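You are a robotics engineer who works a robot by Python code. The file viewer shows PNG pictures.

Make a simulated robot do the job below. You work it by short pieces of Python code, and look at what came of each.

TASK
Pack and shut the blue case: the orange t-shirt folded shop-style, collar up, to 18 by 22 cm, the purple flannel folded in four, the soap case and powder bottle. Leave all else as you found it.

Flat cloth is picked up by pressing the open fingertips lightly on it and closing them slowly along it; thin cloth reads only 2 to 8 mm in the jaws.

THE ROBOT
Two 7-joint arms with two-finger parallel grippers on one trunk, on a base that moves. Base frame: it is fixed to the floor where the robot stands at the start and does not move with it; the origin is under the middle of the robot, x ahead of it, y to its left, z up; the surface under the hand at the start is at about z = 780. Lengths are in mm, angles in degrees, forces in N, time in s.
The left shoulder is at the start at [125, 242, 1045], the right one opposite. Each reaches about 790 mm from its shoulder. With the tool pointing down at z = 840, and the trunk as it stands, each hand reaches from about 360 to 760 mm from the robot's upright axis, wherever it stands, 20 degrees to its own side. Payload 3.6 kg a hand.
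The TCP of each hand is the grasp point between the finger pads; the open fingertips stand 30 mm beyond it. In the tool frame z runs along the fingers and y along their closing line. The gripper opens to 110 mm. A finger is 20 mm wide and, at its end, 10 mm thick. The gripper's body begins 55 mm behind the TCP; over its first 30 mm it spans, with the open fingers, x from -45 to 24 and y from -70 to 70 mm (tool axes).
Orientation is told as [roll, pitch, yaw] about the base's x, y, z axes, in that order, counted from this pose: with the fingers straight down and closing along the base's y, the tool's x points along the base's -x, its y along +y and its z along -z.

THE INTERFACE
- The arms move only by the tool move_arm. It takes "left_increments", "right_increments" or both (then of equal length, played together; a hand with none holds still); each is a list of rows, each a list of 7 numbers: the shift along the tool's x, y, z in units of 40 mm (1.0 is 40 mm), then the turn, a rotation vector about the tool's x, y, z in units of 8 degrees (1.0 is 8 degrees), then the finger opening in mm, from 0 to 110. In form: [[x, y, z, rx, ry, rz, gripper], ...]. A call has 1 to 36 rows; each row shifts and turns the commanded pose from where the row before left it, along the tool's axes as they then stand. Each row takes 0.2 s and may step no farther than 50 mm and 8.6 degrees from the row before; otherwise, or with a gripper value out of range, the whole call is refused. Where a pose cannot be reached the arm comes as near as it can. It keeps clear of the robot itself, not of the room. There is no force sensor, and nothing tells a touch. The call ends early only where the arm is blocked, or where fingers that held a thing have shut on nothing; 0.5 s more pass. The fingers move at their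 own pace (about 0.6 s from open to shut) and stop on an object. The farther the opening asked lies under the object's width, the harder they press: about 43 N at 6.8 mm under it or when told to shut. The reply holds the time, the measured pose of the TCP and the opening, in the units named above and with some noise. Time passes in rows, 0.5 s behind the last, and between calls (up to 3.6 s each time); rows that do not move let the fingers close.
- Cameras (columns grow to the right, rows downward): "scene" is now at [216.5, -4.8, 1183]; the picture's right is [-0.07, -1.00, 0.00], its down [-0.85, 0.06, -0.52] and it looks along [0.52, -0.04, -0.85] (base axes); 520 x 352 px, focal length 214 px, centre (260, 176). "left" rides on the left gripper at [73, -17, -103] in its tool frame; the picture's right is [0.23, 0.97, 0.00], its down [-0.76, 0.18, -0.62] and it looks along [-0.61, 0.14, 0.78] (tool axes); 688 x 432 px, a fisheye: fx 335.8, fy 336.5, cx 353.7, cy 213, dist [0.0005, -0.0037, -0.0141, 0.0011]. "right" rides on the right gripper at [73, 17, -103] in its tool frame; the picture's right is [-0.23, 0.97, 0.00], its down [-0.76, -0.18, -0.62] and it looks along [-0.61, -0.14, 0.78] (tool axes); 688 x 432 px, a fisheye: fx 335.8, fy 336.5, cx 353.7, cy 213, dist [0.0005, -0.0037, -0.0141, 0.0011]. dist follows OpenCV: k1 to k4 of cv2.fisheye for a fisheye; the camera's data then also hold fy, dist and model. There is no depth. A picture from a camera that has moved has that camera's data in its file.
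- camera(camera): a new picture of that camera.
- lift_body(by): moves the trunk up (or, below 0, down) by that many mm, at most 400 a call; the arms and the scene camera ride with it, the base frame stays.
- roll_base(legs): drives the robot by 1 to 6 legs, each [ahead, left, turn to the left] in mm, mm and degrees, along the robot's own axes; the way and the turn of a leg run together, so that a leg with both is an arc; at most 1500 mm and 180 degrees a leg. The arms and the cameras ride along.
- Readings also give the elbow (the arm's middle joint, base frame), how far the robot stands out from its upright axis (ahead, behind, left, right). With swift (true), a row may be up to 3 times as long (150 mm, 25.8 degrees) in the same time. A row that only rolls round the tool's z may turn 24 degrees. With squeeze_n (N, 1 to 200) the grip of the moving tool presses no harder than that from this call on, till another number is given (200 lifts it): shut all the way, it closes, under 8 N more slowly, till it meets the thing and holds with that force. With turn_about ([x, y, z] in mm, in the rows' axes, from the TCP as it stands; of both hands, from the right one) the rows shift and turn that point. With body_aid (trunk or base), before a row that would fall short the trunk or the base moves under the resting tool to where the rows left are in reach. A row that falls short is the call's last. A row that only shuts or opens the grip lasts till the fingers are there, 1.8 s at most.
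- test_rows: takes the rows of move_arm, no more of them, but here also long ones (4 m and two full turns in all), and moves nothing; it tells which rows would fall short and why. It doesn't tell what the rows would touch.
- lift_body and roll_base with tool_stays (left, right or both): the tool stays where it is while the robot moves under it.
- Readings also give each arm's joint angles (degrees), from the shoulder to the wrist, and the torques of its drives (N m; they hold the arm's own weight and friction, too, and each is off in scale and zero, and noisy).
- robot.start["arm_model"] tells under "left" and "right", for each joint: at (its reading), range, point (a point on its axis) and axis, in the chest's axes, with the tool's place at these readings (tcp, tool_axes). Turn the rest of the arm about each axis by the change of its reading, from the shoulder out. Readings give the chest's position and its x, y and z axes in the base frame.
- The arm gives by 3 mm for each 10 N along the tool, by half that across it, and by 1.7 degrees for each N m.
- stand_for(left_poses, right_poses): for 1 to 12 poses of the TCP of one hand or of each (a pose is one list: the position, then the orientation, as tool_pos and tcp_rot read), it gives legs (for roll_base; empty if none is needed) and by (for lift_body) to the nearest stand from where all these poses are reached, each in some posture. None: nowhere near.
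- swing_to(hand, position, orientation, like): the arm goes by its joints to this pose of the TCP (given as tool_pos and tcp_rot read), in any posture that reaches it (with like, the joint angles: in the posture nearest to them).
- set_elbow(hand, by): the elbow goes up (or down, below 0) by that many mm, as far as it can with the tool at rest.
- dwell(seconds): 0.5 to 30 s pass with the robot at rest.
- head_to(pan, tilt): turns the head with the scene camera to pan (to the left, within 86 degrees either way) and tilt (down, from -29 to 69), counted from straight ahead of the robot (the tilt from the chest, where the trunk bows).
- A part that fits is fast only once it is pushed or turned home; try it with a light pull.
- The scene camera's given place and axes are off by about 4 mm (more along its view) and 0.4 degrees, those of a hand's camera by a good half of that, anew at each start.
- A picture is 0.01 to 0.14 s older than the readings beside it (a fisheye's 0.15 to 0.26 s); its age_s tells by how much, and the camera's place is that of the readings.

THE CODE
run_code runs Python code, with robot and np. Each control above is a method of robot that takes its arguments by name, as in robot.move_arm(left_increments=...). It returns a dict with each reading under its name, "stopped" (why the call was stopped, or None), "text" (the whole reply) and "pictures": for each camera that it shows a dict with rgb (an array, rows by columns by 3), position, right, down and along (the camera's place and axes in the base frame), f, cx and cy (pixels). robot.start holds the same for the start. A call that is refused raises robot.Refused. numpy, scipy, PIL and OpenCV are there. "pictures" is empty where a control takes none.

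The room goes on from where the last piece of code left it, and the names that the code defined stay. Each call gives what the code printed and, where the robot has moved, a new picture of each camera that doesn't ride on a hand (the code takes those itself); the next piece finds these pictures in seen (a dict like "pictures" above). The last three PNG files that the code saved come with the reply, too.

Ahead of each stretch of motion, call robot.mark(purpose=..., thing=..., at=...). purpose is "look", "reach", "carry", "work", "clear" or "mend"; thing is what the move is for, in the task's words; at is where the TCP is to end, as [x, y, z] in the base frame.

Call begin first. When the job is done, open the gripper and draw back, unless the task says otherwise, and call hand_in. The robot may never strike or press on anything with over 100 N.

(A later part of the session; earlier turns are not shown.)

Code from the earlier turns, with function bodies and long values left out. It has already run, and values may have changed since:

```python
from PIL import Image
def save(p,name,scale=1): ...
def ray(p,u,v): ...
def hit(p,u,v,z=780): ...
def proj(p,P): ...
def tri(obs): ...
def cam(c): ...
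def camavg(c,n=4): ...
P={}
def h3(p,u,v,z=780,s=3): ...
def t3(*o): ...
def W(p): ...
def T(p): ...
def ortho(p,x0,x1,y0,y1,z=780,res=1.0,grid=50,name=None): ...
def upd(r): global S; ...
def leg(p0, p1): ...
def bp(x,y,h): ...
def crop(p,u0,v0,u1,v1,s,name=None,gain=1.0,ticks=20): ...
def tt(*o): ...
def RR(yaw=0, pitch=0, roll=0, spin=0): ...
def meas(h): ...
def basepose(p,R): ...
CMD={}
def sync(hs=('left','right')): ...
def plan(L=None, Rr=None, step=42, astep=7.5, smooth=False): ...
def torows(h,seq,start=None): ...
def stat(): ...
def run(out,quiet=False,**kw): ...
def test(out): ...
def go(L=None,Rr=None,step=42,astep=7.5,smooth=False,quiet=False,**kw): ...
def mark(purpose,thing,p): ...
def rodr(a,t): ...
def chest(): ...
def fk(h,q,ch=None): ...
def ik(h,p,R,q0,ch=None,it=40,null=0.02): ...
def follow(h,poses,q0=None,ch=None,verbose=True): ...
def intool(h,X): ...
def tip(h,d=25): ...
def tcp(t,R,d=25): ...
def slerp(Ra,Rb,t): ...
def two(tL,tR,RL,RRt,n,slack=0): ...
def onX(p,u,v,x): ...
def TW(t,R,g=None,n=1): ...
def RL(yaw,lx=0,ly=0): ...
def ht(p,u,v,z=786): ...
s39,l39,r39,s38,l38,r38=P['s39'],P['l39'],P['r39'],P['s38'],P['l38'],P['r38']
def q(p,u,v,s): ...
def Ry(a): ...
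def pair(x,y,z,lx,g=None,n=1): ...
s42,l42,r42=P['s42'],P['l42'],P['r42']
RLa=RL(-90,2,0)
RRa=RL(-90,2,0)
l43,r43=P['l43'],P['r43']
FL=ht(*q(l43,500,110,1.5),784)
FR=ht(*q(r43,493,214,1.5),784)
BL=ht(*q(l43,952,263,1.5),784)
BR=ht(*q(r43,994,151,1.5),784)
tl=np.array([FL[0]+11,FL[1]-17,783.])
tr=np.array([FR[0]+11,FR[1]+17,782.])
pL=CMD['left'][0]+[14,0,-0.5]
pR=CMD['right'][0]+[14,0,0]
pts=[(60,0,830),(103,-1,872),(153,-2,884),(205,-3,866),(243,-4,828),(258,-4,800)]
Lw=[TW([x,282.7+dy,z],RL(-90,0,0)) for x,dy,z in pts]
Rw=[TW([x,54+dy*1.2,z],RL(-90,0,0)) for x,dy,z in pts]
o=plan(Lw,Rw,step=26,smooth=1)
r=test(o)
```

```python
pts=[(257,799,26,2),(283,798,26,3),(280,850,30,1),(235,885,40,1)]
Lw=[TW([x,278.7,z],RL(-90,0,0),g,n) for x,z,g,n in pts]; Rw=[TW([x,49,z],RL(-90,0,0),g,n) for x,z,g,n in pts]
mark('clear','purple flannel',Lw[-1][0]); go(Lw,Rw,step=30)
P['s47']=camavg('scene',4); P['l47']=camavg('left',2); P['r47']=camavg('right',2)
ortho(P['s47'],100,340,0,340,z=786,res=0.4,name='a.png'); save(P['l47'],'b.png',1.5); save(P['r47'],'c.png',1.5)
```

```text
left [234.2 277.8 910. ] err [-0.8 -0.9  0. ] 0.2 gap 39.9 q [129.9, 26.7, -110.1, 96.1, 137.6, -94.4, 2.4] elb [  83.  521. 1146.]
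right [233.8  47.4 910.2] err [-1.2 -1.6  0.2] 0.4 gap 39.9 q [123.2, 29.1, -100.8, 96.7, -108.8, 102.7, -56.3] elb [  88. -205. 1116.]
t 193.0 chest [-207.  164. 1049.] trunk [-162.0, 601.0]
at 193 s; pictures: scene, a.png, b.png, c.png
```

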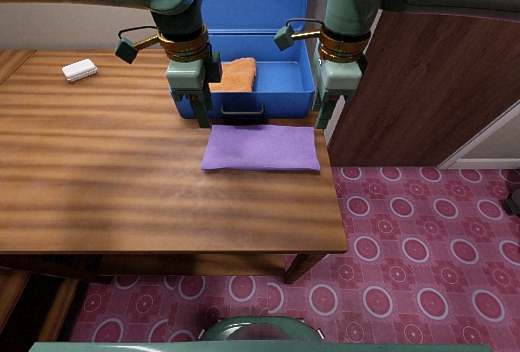

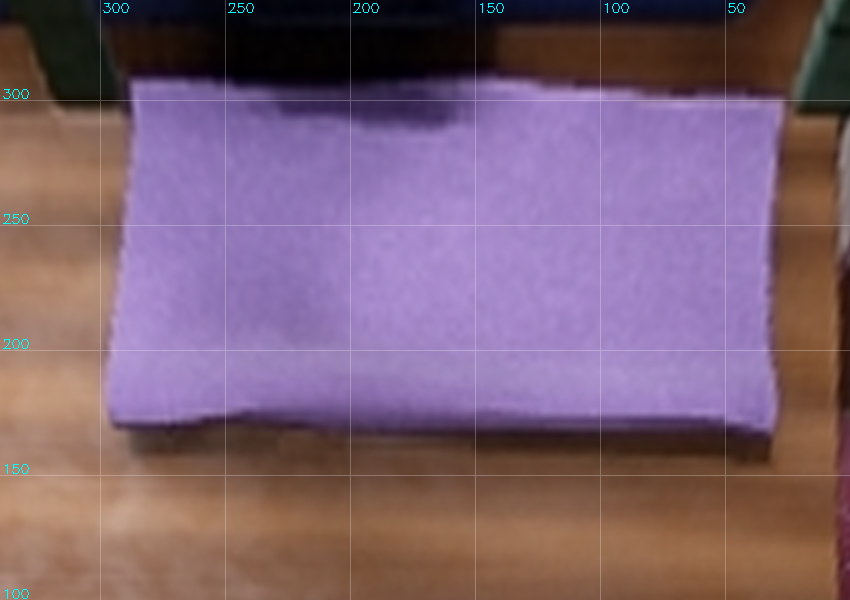

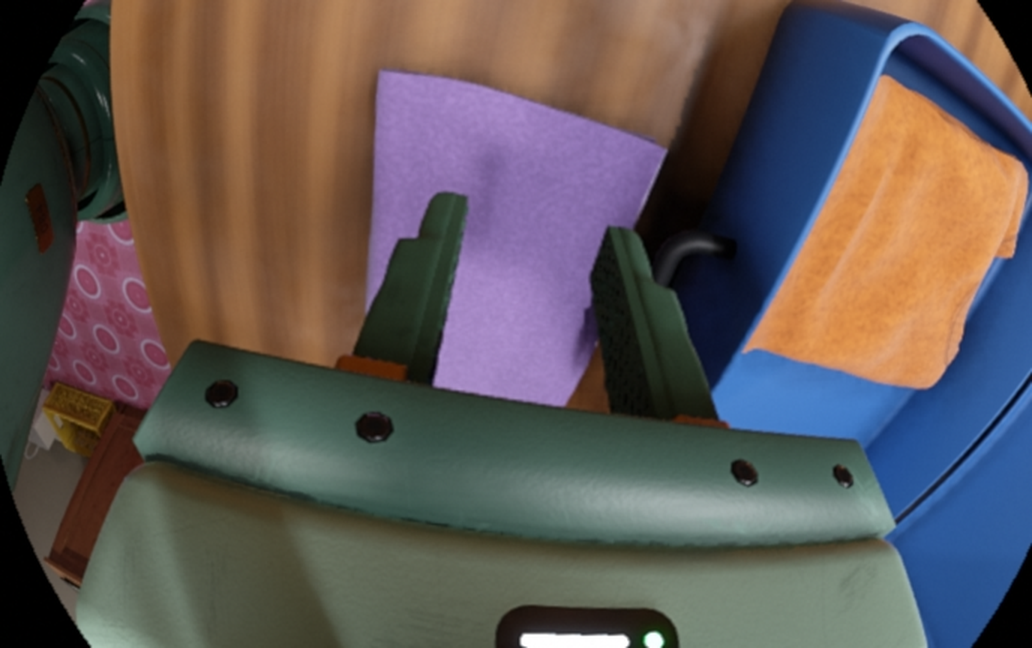

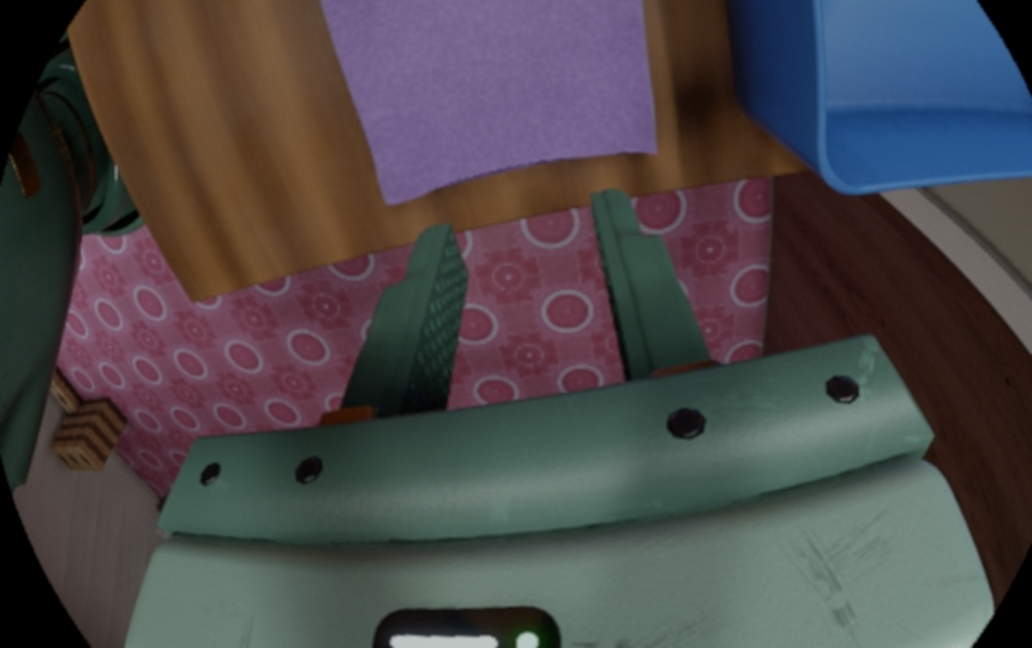

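```python
P['l47']=camavg('left',6); P['r47']=camavg('right',6); l47,r47=P['l47'],P['r47']
a=crop(l47,240,30,470,130,6,None,1.3,10); b=crop(r47,240,60,470,160,6,None,1.6,10)
Image.fromarray(np.vstack([a,b])).save('a.png')
print([ht(*q(l47,u,v,1.5),789) for u,v in[(380,70),(667,150)]],[ht(*q(r47,u,v,1.5),788) for u,v in[(387,205),(657,152)]])
print('before',[ht(*q(P['l46'],u,v,1.5),786) for u,v in[(216,128),(627,205)]],[ht(*q(P['r46'],u,v,1.5),785) for u,v in[(268,332),(619,262)]])
```

```text
[array([160.6, 298.9, 789. ]), array([297.7, 290.7, 789. ])] [array([157. ,  35.9, 788. ]), array([291.4,  32.8, 788. ])]
before [array([148.1, 294.4, 786. ]), array([285.3, 291. , 786. ])] [array([142.8,  30. , 785. ]), array([283. ,  28.9, 785. ])]
at 193 s; pictures: a.png
```

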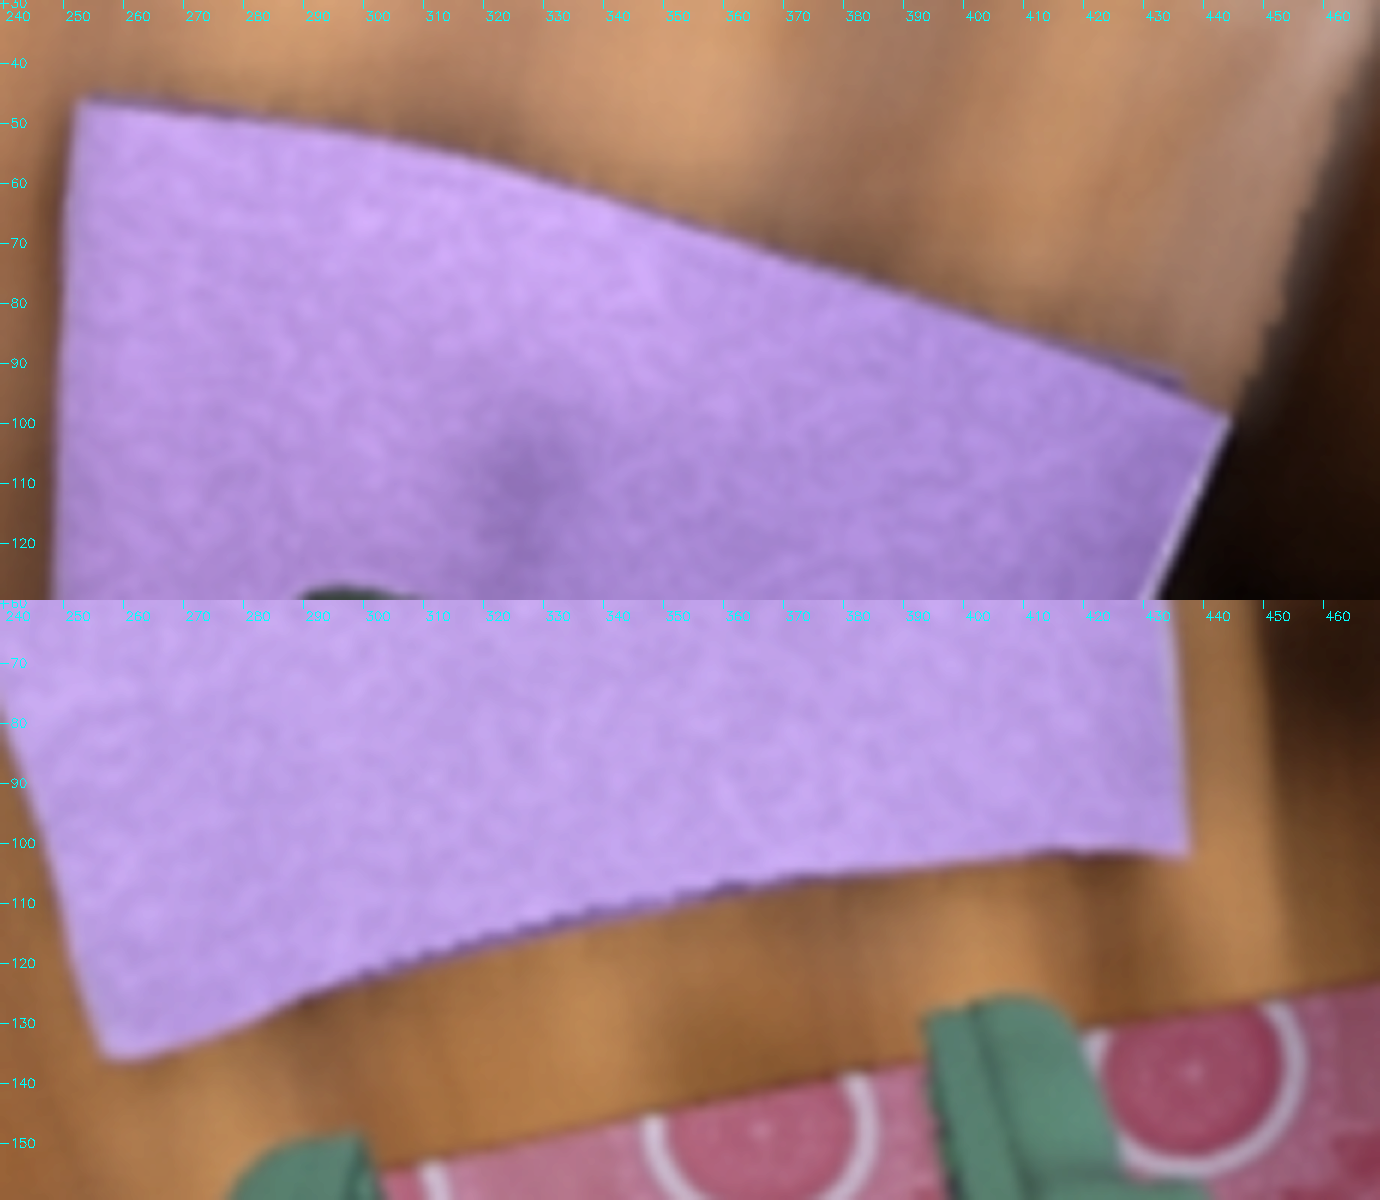

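```python
print(tt(q(l42,396,240,2),q(r42,376,140,2),q(s39,790,628,3)),tt(q(l42,414,386,2),q(r42,443,350,2),q(s39,903,628,3)))
print(tt(q(l47,668,250,1.5),q(P['s47'],222,113.5,1),q(P['l46'],665,395,1.5)))
ortho(P['s47'],250,400,100,320,z=827,res=0.3,grid=20,name='a.png')
for lx in(-8,):
    follow('left',[TW([268,284,787],RL(-180,lx,-5)),TW([268,165,890],RL(-180,lx,-12)),TW([268,58,803],RL(-180,lx,-22))])
    follow('right',[TW([178,284,787],RL(0,12,-5)),TW([178,165,890],RL(0,12,0)),TW([178,58,803],RL(0,12,0))])
```

```text
(array([306.9, 258.1, 828.7]), [0.3, 5.2, 5.1]) (array([306.1, 165.9, 827.5]), [2.2, 4.2, 3.9])
(array([302.3, 255.3, 828. ]), [2.7, 0.9, 2.4])
left [271. 286. 812.] err 0.0 [ 103.   26.  -92.   79.  129. -105.  -94.] elb [ 103.  516. 1022.]
left [271. 170. 914.] err 0.0 [ 106.   10.  -77.   69.  137. -117.  -81.] elb [ 123.  434. 1044.]
left [271.  67. 826.] err 0.0 [ 98.  -2. -81.  57. 123. -93. -96.] elb [118. 366. 995.]
right [173. 286. 811.] err 0.0 [ 112.  -13. -104.   79. -125.   98. -117.] elb [ 108.   21. 1059.]
right [173. 165. 914.] err 0.0 [ 129.   13. -102.  106. -112.   93. -116.] elb [ 103. -118. 1151.]
right [173.  58. 827.] err 0.0 [ 122.   31. -112.  120. -123.   84. -114.] elb [  87. -213. 1103.]
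at 193 s; pictures: a.png
```

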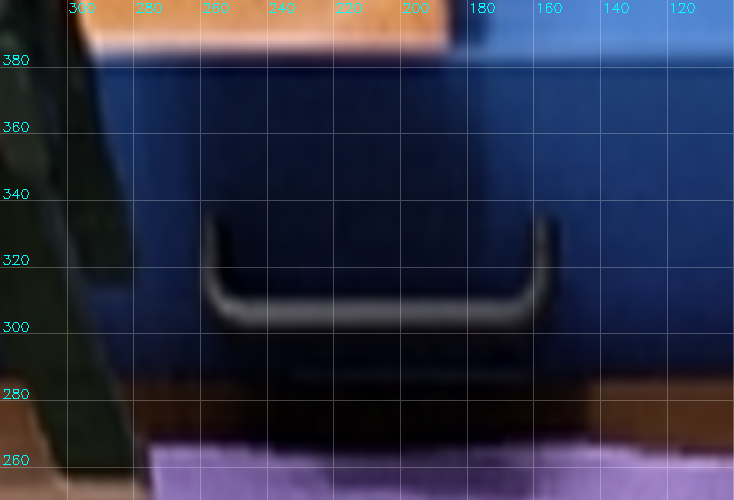

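```python
RRb=RL(-180,0,-4)
Lw=[([230,420,950],RL(-115,8,0),60),([250,520,960],RL(-135,15,0),80)]
Rw=[([228,170,905],RL(-140,0,0),42),([226,286,862],RRb,42)]
o=plan(Lw,Rw,step=30,astep=8,smooth=1); r=test(o)
if 'every row' in r['text']:
    mark('reach','purple flannel',[226,286,813]); run(o)
    P['r48']=camavg('right',2); save(P['r48'],'a.png',1.5); ortho(P['r48'],130,340,0,340,z=789,res=0.4,grid=20,name='b.png')
```

```text
every row is in reach
left [249.4 518.7 961. ] err [-0.6 -1.3  1. ] 0.2 gap 79.8 q [128.5, 64.6, -98.3, 103.5, 125.1, -105.2, -63.3] elb [ -39.  675. 1097.]
right [224.8 284.6 863.1] err [-1.2 -1.4  1.1] 0.2 gap 42.9 q [112.5, -15.9, -96.4, 55.5, -118.4, 109.8, 35.4] elb [ 101.   36. 1067.]
t 196.0 chest [-208.  164. 1049.] trunk [-162.0, 601.0]
at 196 s; pictures: scene, a.png, b.png
```

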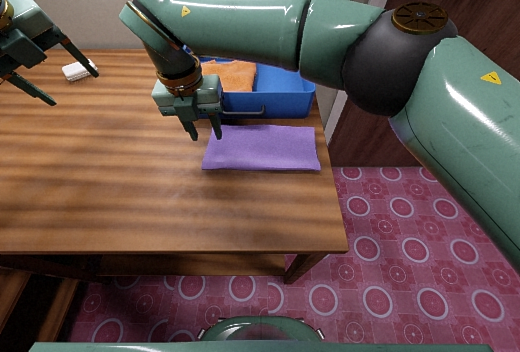

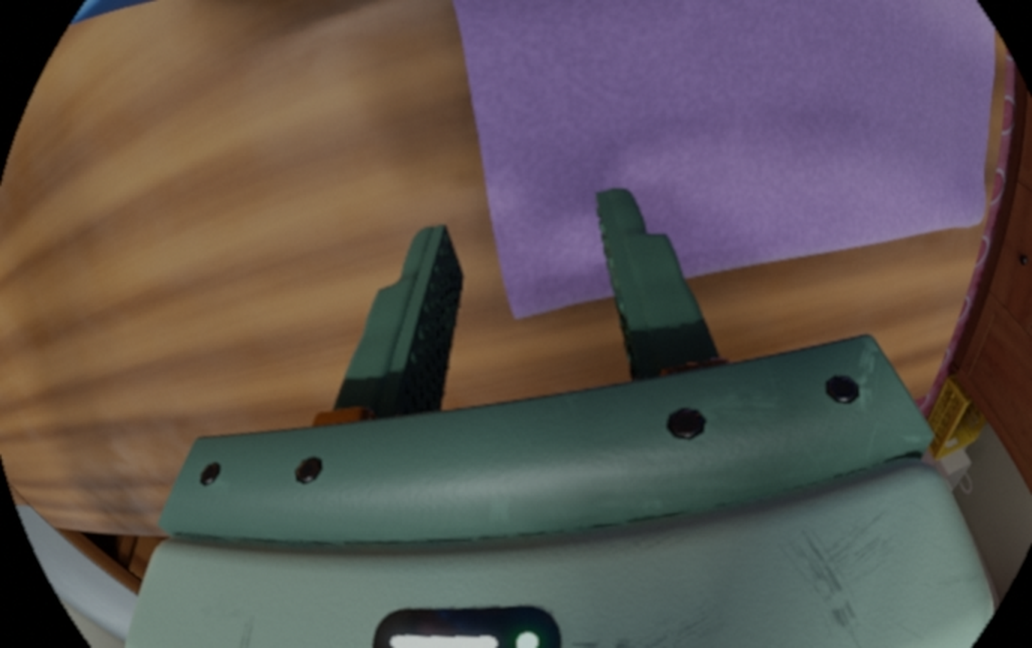

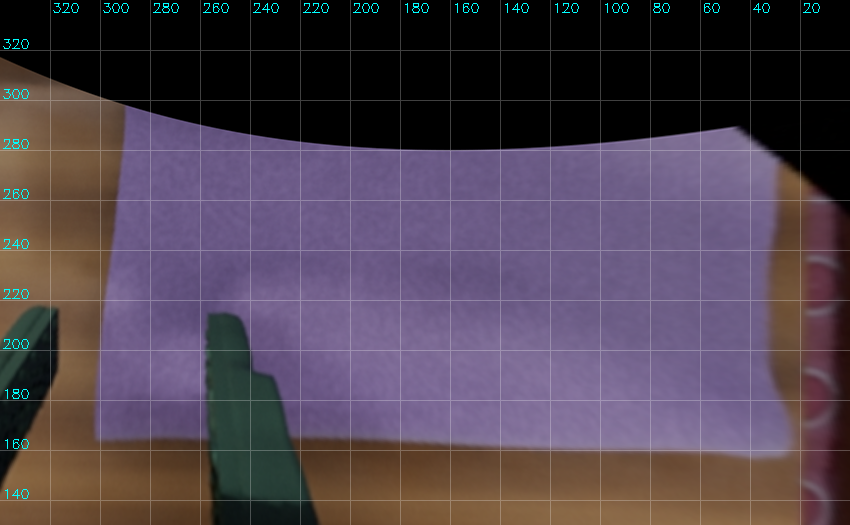

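```python
RRb=RL(-177,0,-5)
t=np.array([231,288.,784.])
go(None,[(t-RRb[:,2]*30+[0,0,12],RRb,43),(t-RRb[:,2]*30+[0,0,-1.5],RRb,43,2)],step=25)
P['r49']=cam('right'); save(P['r49'],'a.png',1.2)
e=meas('right')[0][2]-CMD['right'][0][2]
if 1.8<e<7:
    p=CMD['right'][0]+[0.7,-14,-1]
    mark('work','purple flannel',p); go(None,[(p,None,13,5),(None,None,0,1)])
    P['r50']=cam('right'); save(P['r50'],'b.png',1.5); print(tip('right'))
```

```text
left [249.3 519.1 961.2] err [-0.7 -0.9  1.2] 0.2 gap 79.8 q [128.4, 64.6, -98.3, 103.5, 124.9, -105.1, -63.2] elb [ -39.  675. 1097.]
right [230.3 290.  815.6] err [-0.7 -0.6  3.2] 0.2 gap 42.9 q [107.2, -19.2, -99.5, 49.2, -119.2, 105.9, 31.8] elb [  96.   52. 1038.]
t 197.1 chest [-208.  164. 1049.] trunk [-162.0, 601.0]
left [248.8 519.3 961.1] err [-1.2 -0.7  1.1] 0.2 gap 79.8 q [128.4, 64.6, -98.3, 103.5, 124.9, -105.1, -63.2] elb [ -39.  675. 1097.]
right [231.  276.7 817. ] err [-0.7  0.1  5.6] 0.3 gap 8.4 q [107.6, -15.7, -99.1, 54.2, -119.2, 105.4, 33.4] elb [ 104.   34. 1040.]
t 198.6 chest [-209.  164. 1049.] trunk [-162.0, 601.0]
[231.7        274.43577871 786.48097349]
at 199 s; pictures: scene, a.png, b.png
```

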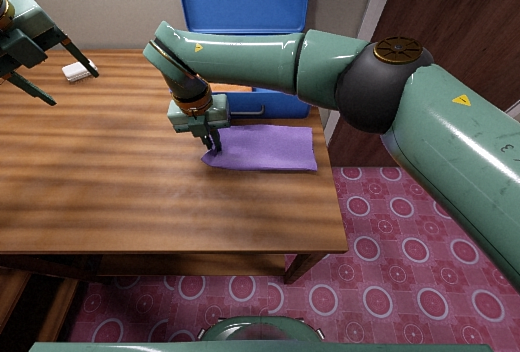

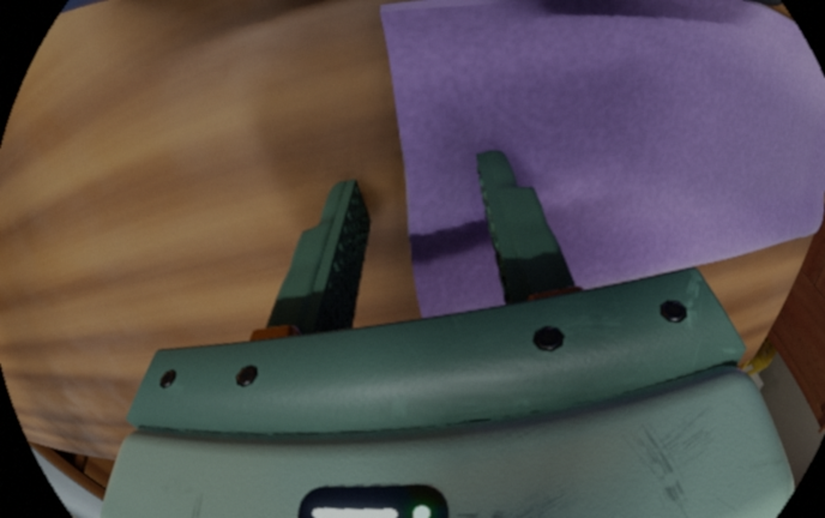

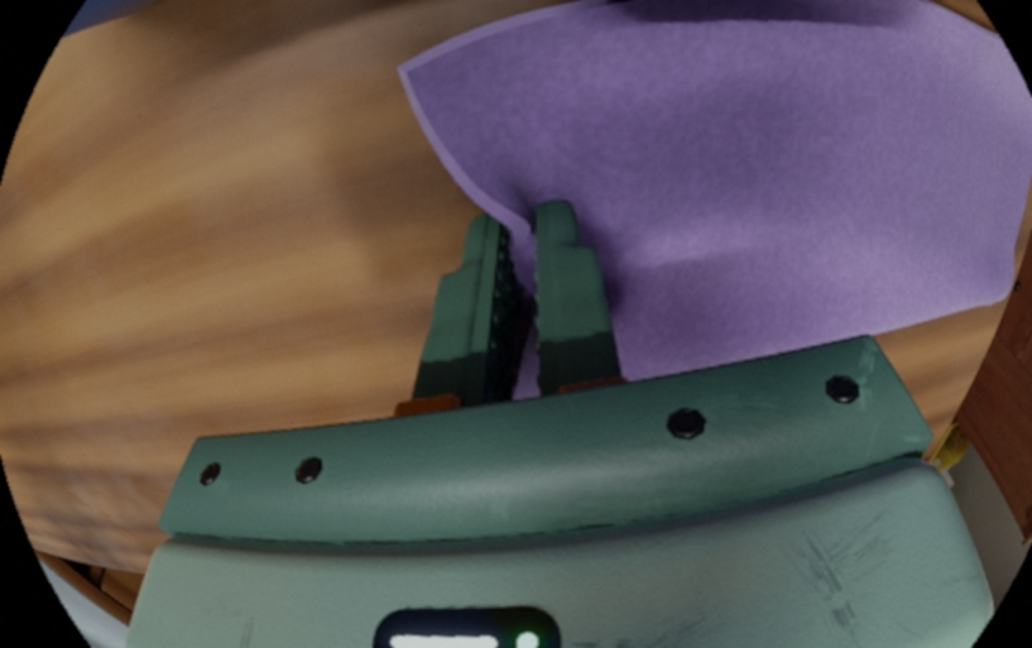

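```python
Rw=[TW([229,262,828],RL(-177,0,-4)),TW([226,222,866],RL(-178,0,-2)),TW([225,172,877],RL(-180,0,2)),TW([226,124,862],RL(-181,0,8)),TW([226,92,830],RL(-182,0,14)),TW([226,80,808],RL(-183,0,18))]
o=plan(None,Rw,step=24,smooth=1); r=test(o)
if 'every row' in r['text']:
    mark('work','purple flannel',Rw[-1][0]); run(o)
    P['s51']=camavg('scene',4); P['r51']=camavg('right',2)
    crop(P['s51'],220,100,350,200,9,'a.png',1.1,10); save(P['r51'],'b.png',2)
```

```text
every row is in reach
left [249.3 519.1 961.1] err [-0.7 -0.9  1.1] 0.1 gap 79.8 q [128.6, 64.6, -98.2, 103.5, 125.0, -105.2, -63.2] elb [ -39.  675. 1097.]
right [225.1  71.  833.1] err [-0.9 -1.2  1.3] 0.1 gap 7.8 q [98.2, 35.9, -83.2, 101.8, -116.4, 91.3, 40.5] elb [  78. -237. 1003.]
t 202.0 chest [-207.  164. 1048.] trunk [-162.0, 601.0]
at 202 s; pictures: scene, a.png, b.png
```

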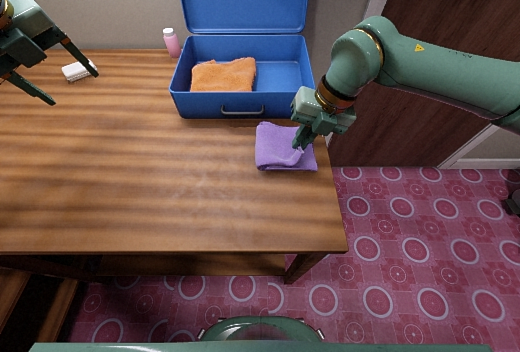

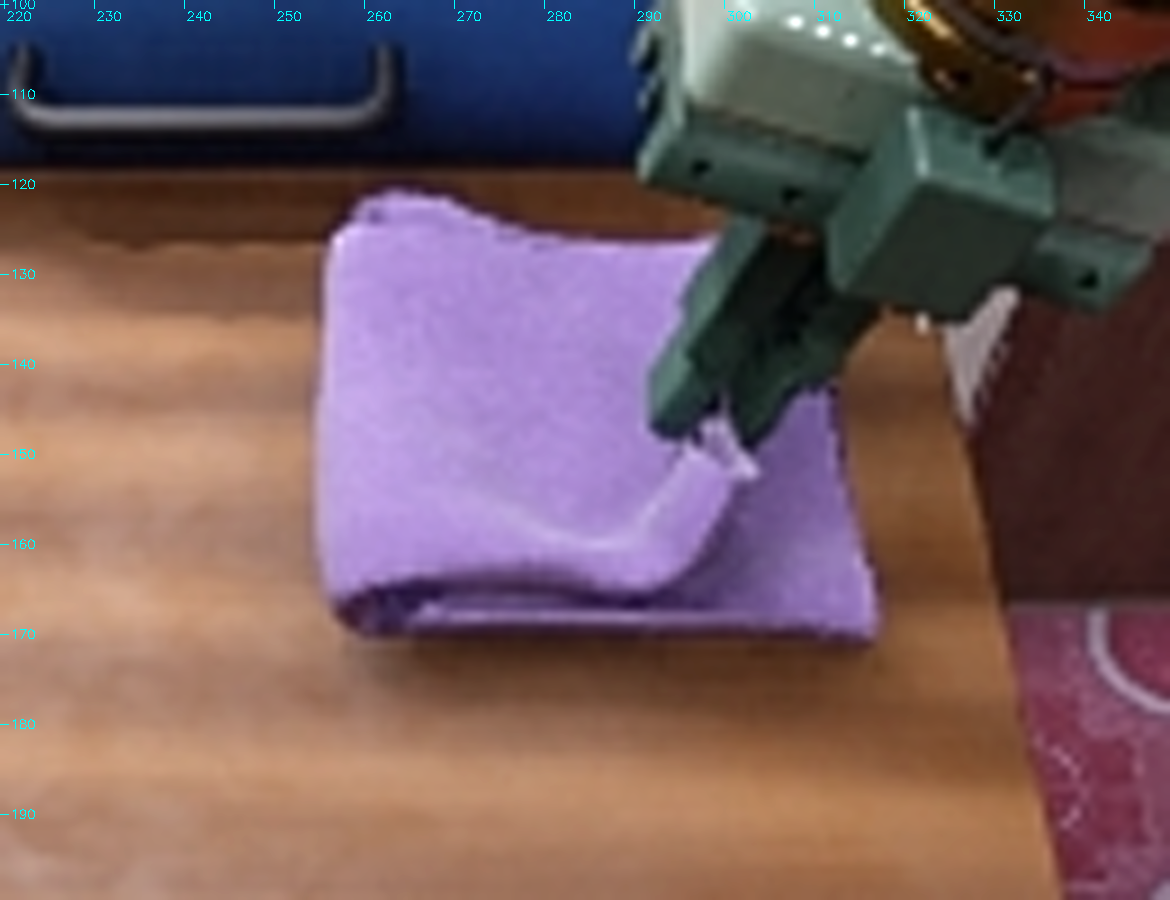

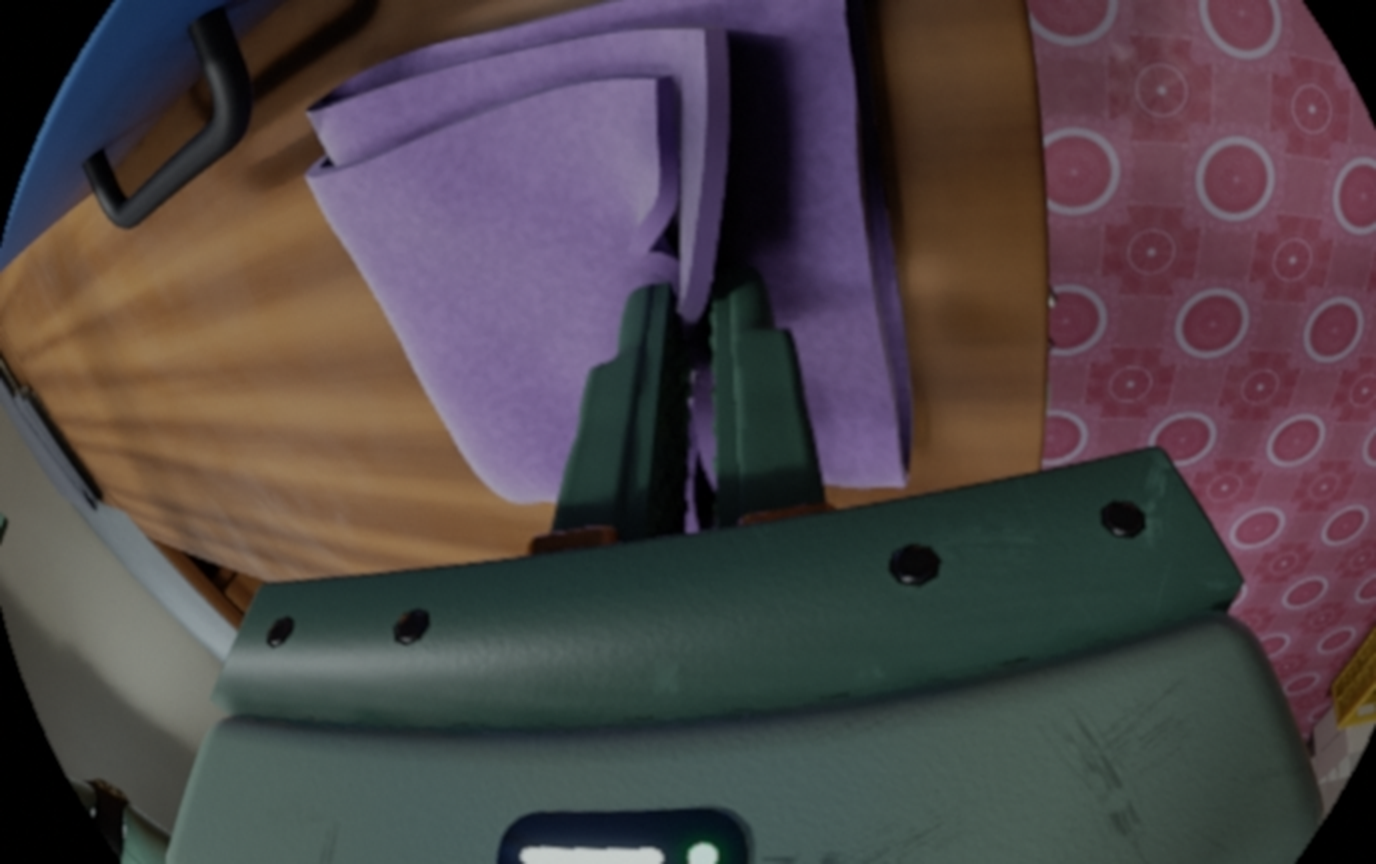

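```python
Rc=RL(-183,0,18)
Rw=[TW([226,67,808],Rc,0,2),TW([226,66,809],Rc,28,2),TW([226,50,835],Rc,28)]
mark('work','purple flannel',Rw[0][0]); go(None,Rw,step=18,quiet=True)
mark('reach','purple flannel',[228,158,818])
go(None,[TW([227,75,862],RL(-182,0,8),40),([229,158,872],RL(-180,0,-9),48)],step=34,smooth=1)
P['s52']=camavg('scene',4); P['r52']=camavg('right',2)
crop(P['s52'],220,100,350,200,9,'a.png',1.1,10); save(P['r52'],'b.png',1.5); ortho(P['r52'],130,340,0,220,z=797,res=0.35,grid=20,name='c.png');
```

```text
left [249.4 518.6 961.2] err [-0.6 -1.4  1.2] 0.2 gap 79.8 q [128.6, 64.6, -98.3, 103.5, 125.0, -105.2, -63.1] elb [ -38.  675. 1097.]
right [228.1 156.  872.8] err [-0.9 -2.   0.8] 0.1 gap 47.7 q [115.7, 6.1, -97.8, 81.2, -120.7, 114.1, 36.6] elb [ 121.  -83. 1084.]
t 205.4 chest [-207.  164. 1048.] trunk [-162.0, 601.0]
at 205 s; pictures: scene, a.png, b.png, c.png
```

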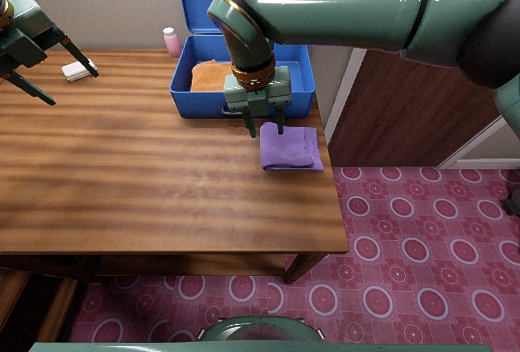

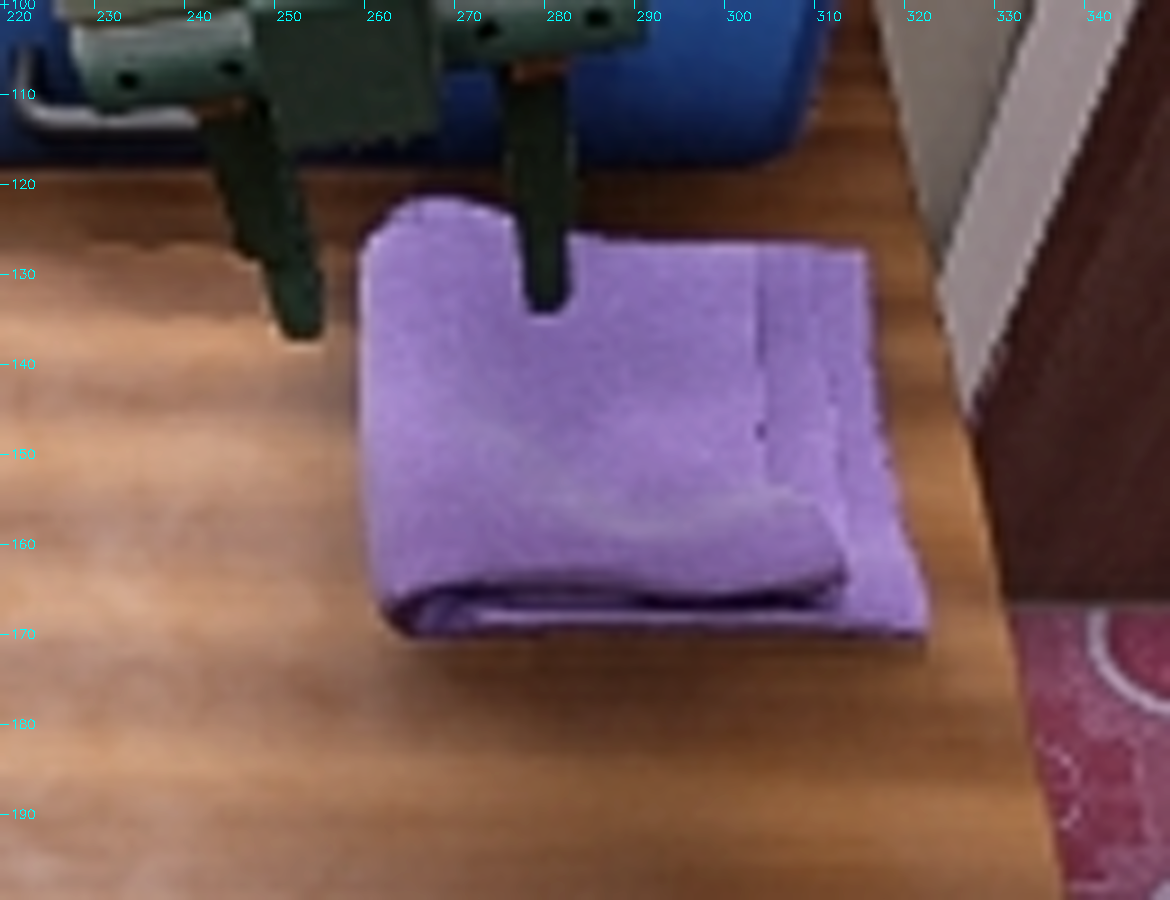

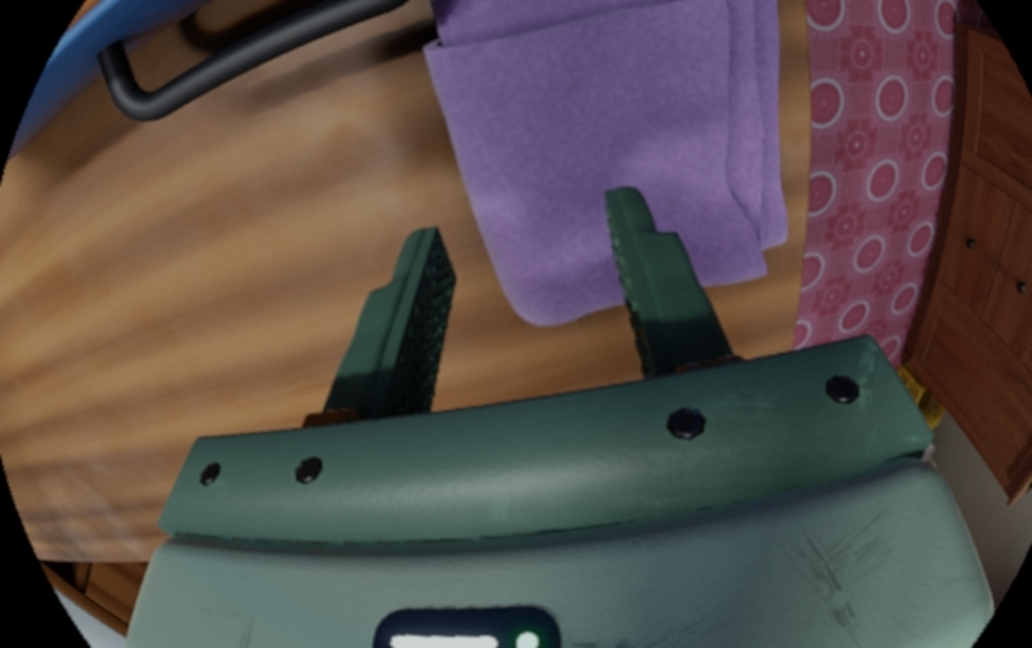

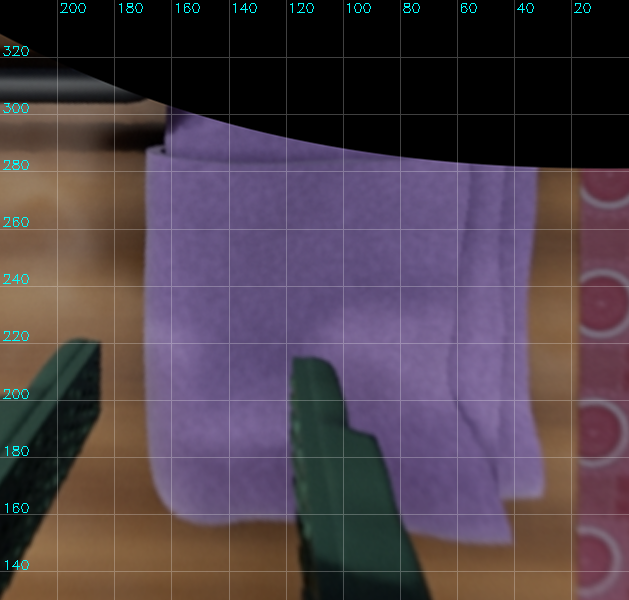

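```python
s52,r52=P['s52'],P['r52']
print('bottom near corner',tt((s52,322.5,169.5),q(r52,787,243,1.5)))
print('top near corner',tt((s52,313.5,164),q(r52,766,275,1.5)))
print('top fold far',tt((s52,259.7,127),q(r52,425,48,1.5)))
print('notch',tt((s52,304,147.5),q(r52,728,160,1.5)))
print('bottom edge mid',ht(s52,317.3,146,786),ht(*q(r52,779,130,1.5),787),'2nd',ht(s52,311.8,146,793),ht(*q(r52,756,130,1.5),794),'top',ht(s52,304.3,146,796),ht(*q(r52,728,130,1.5),797))
print('table edge',ht(*q(r52,811,130,1.5),783),ht(s52,327.5,146,780))
```

```text
bottom near corner (array([162.7,  26.8, 793.6]), [0.2, 0.2])
top near corner (array([163.3,  51. , 813.3]), [0.6, 0.6])
top fold far (array([287.3, 165.9, 797.7]), [2.1, 2.1])
notch (array([217.8,  63.2, 801.5]), [1.0, 1.0])
bottom edge mid [235.7  25.7 786. ] [220.4  28.5 787. ] 2nd [229.8  41.1 793. ] [225.4  45.5 794. ] top [227.3  59.6 796. ] [229.  61. 797.]
table edge [215.8   6.4 783. ] [240.7  -1.2 780. ]
at 205 s; pictures: none, as the robot has not moved
```

```python
stat()
```

```text
left [249.4 518.6 961.2] err [-0.6 -1.4  1.2] 0.2 gap 79.8 q [128.6, 64.6, -98.3, 103.5, 125.0, -105.2, -63.1] elb [ -38.  675. 1097.]
right [228.1 156.  872.8] err [-0.9 -2.   0.8] 0.1 gap 47.7 q [115.7, 6.1, -97.8, 81.2, -120.7, 114.1, 36.6] elb [ 121.  -83. 1084.]
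t 205.4 chest [-207.  164. 1048.] trunk [-162.0, 601.0]
at 205 s; pictures: none, as the robot has not moved
```

```python
ps=cam('scene'); pr=cam('right'); 
save(ps,'s.png',2); save(pr,'r.png',2)
ortho(ps,100,720,-30,850,z=790,res=1.0,name='o.png');
```

```text
at 205 s; pictures: s.png, r.png, o.png
```

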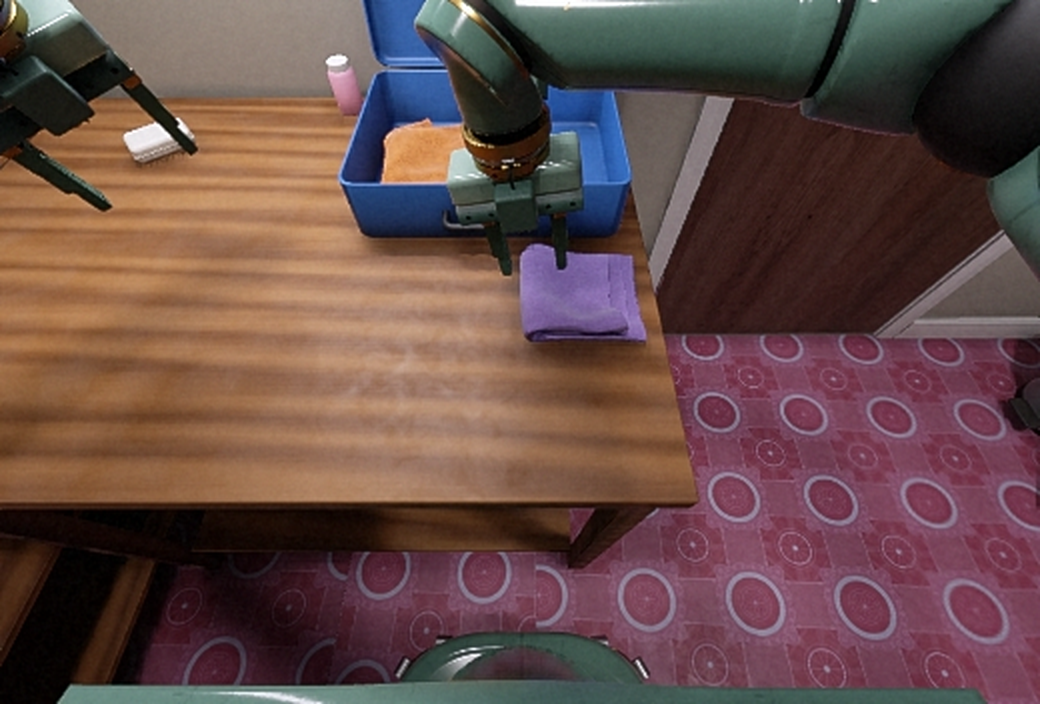

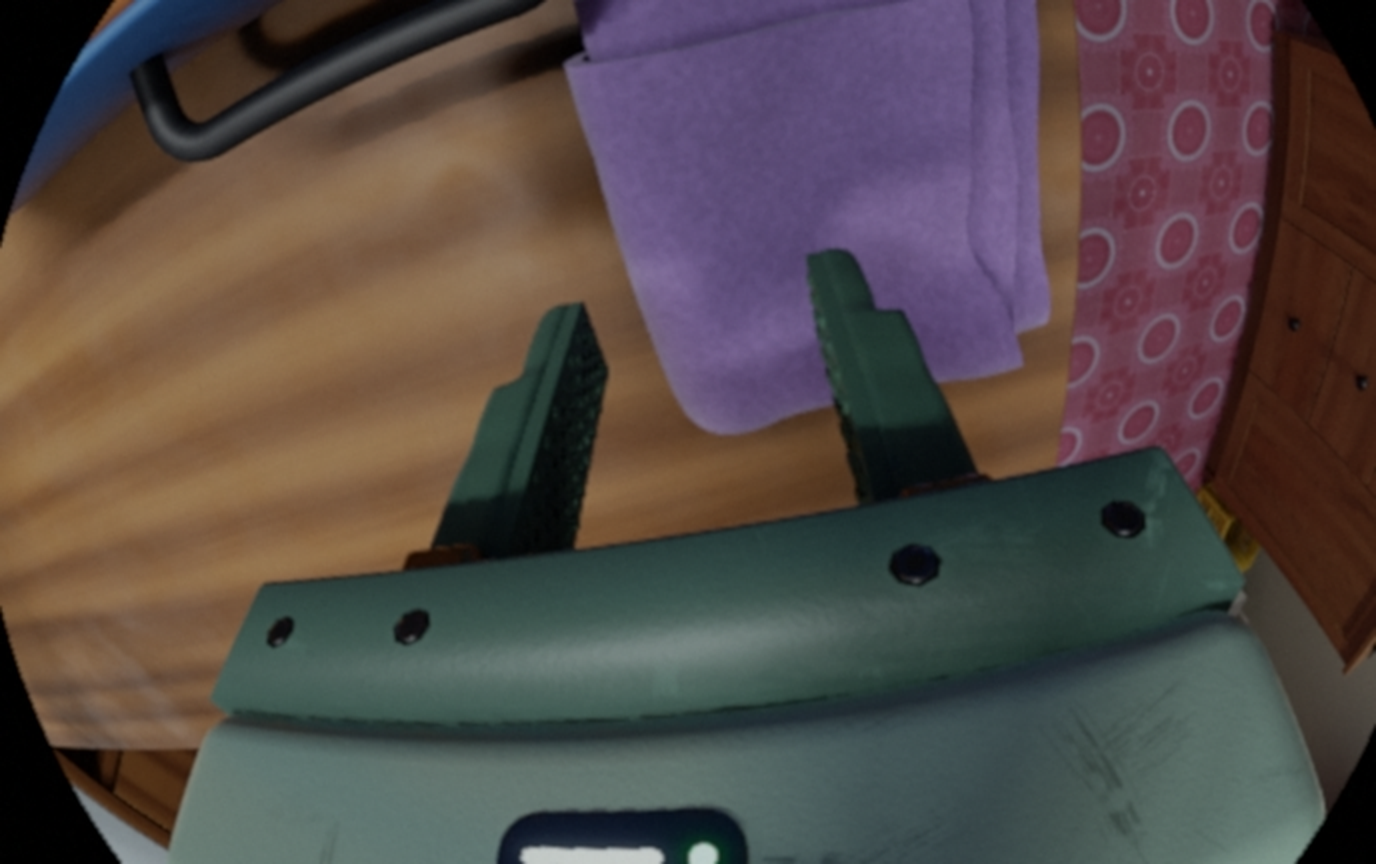

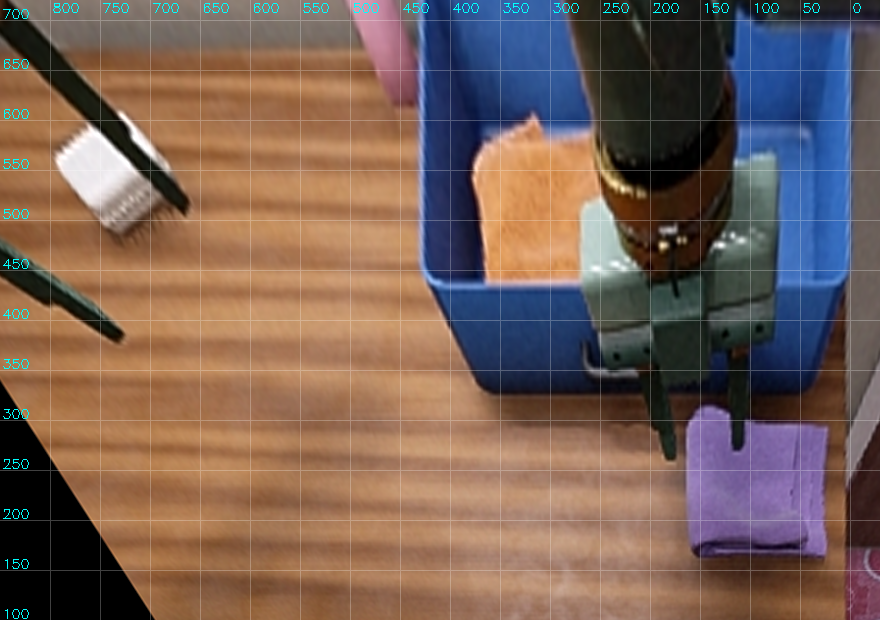

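```python
pr=camavg('right',4)
a=ortho(pr,140,320,-10,200,z=786,res=0.3,grid=20,name='o1.png')
b=ortho(pr,140,320,-10,200,z=798,res=0.3,grid=20,name='o2.png')
ps=camavg('scene',4)
crop(ps,245,110,335,180,10,'c.png',gain=1.3,ticks=10);
```

```text
at 205 s; pictures: o1.png, o2.png, c.png
```

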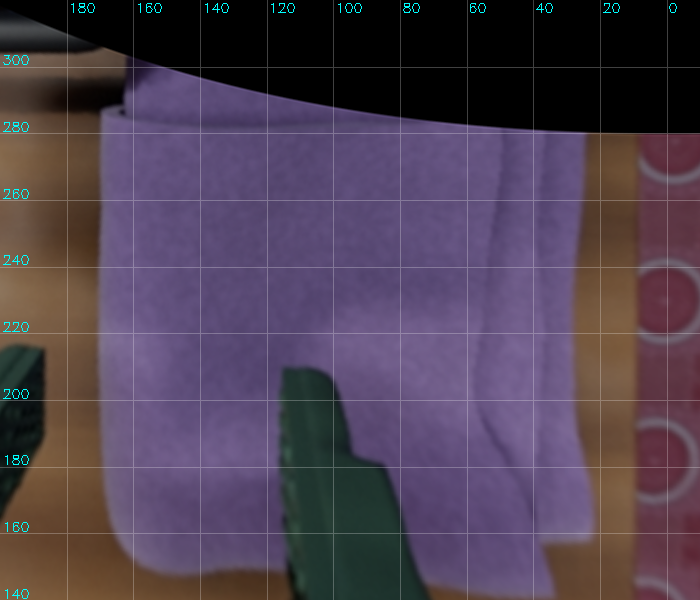

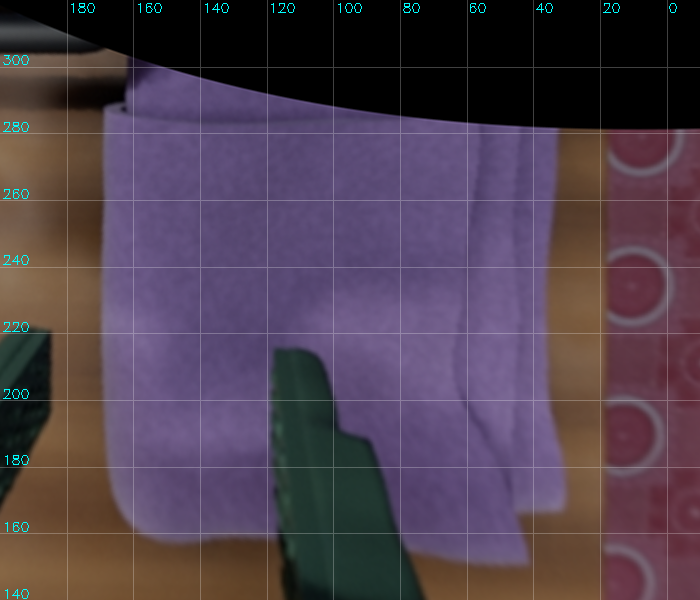

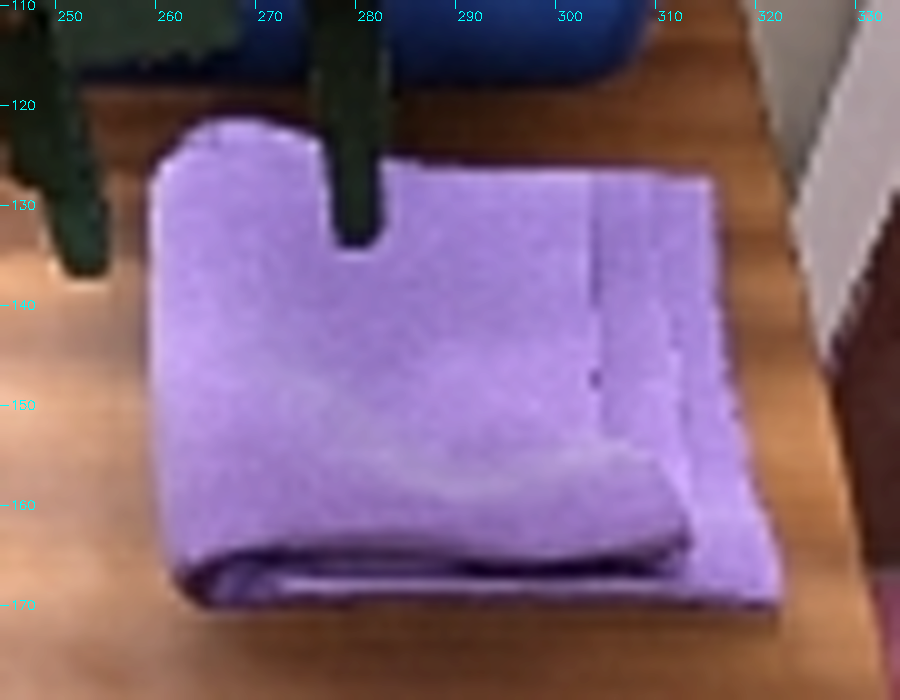

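```python
Rj=RL(-180,0,7.5); ax=np.array([0,np.cos(np.radians(7.5)),np.sin(np.radians(7.5))])
fence=np.array([226,24,784.0])
def jog(g): return fence+ax*g/2-30*Rj[:,2]
print(jog(104),jog(80))
mark('work','purple flannel',jog(80))
o=plan(None,[(jog(104)+[0,20,32],Rj,104,3),(jog(104)+[0,0,14],Rj,104,1),(jog(104),Rj,104,2)])
run(o)
pr=cam('right'); save(pr,'r.png',2)
```

```text
[226.          71.63934702 820.53070784] [226.          59.74200869 818.96439353]
left [249.4 518.8 961. ] err [-0.6 -1.2  1. ] 0.2 gap 79.8 q [128.6, 64.6, -98.3, 103.5, 125.0, -105.2, -63.2] elb [ -39.  675. 1097.]
right [225.1  70.5 821.4] err [-0.9 -1.1  0.9] 0.4 gap 103.8 q [103.0, 30.9, -90.2, 99.7, -121.1, 97.1, 39.2] elb [  93. -213. 1021.]
t 207.1 chest [-207.  164. 1048.] trunk [-162.0, 601.0]
at 207 s; pictures: scene, r.png
```

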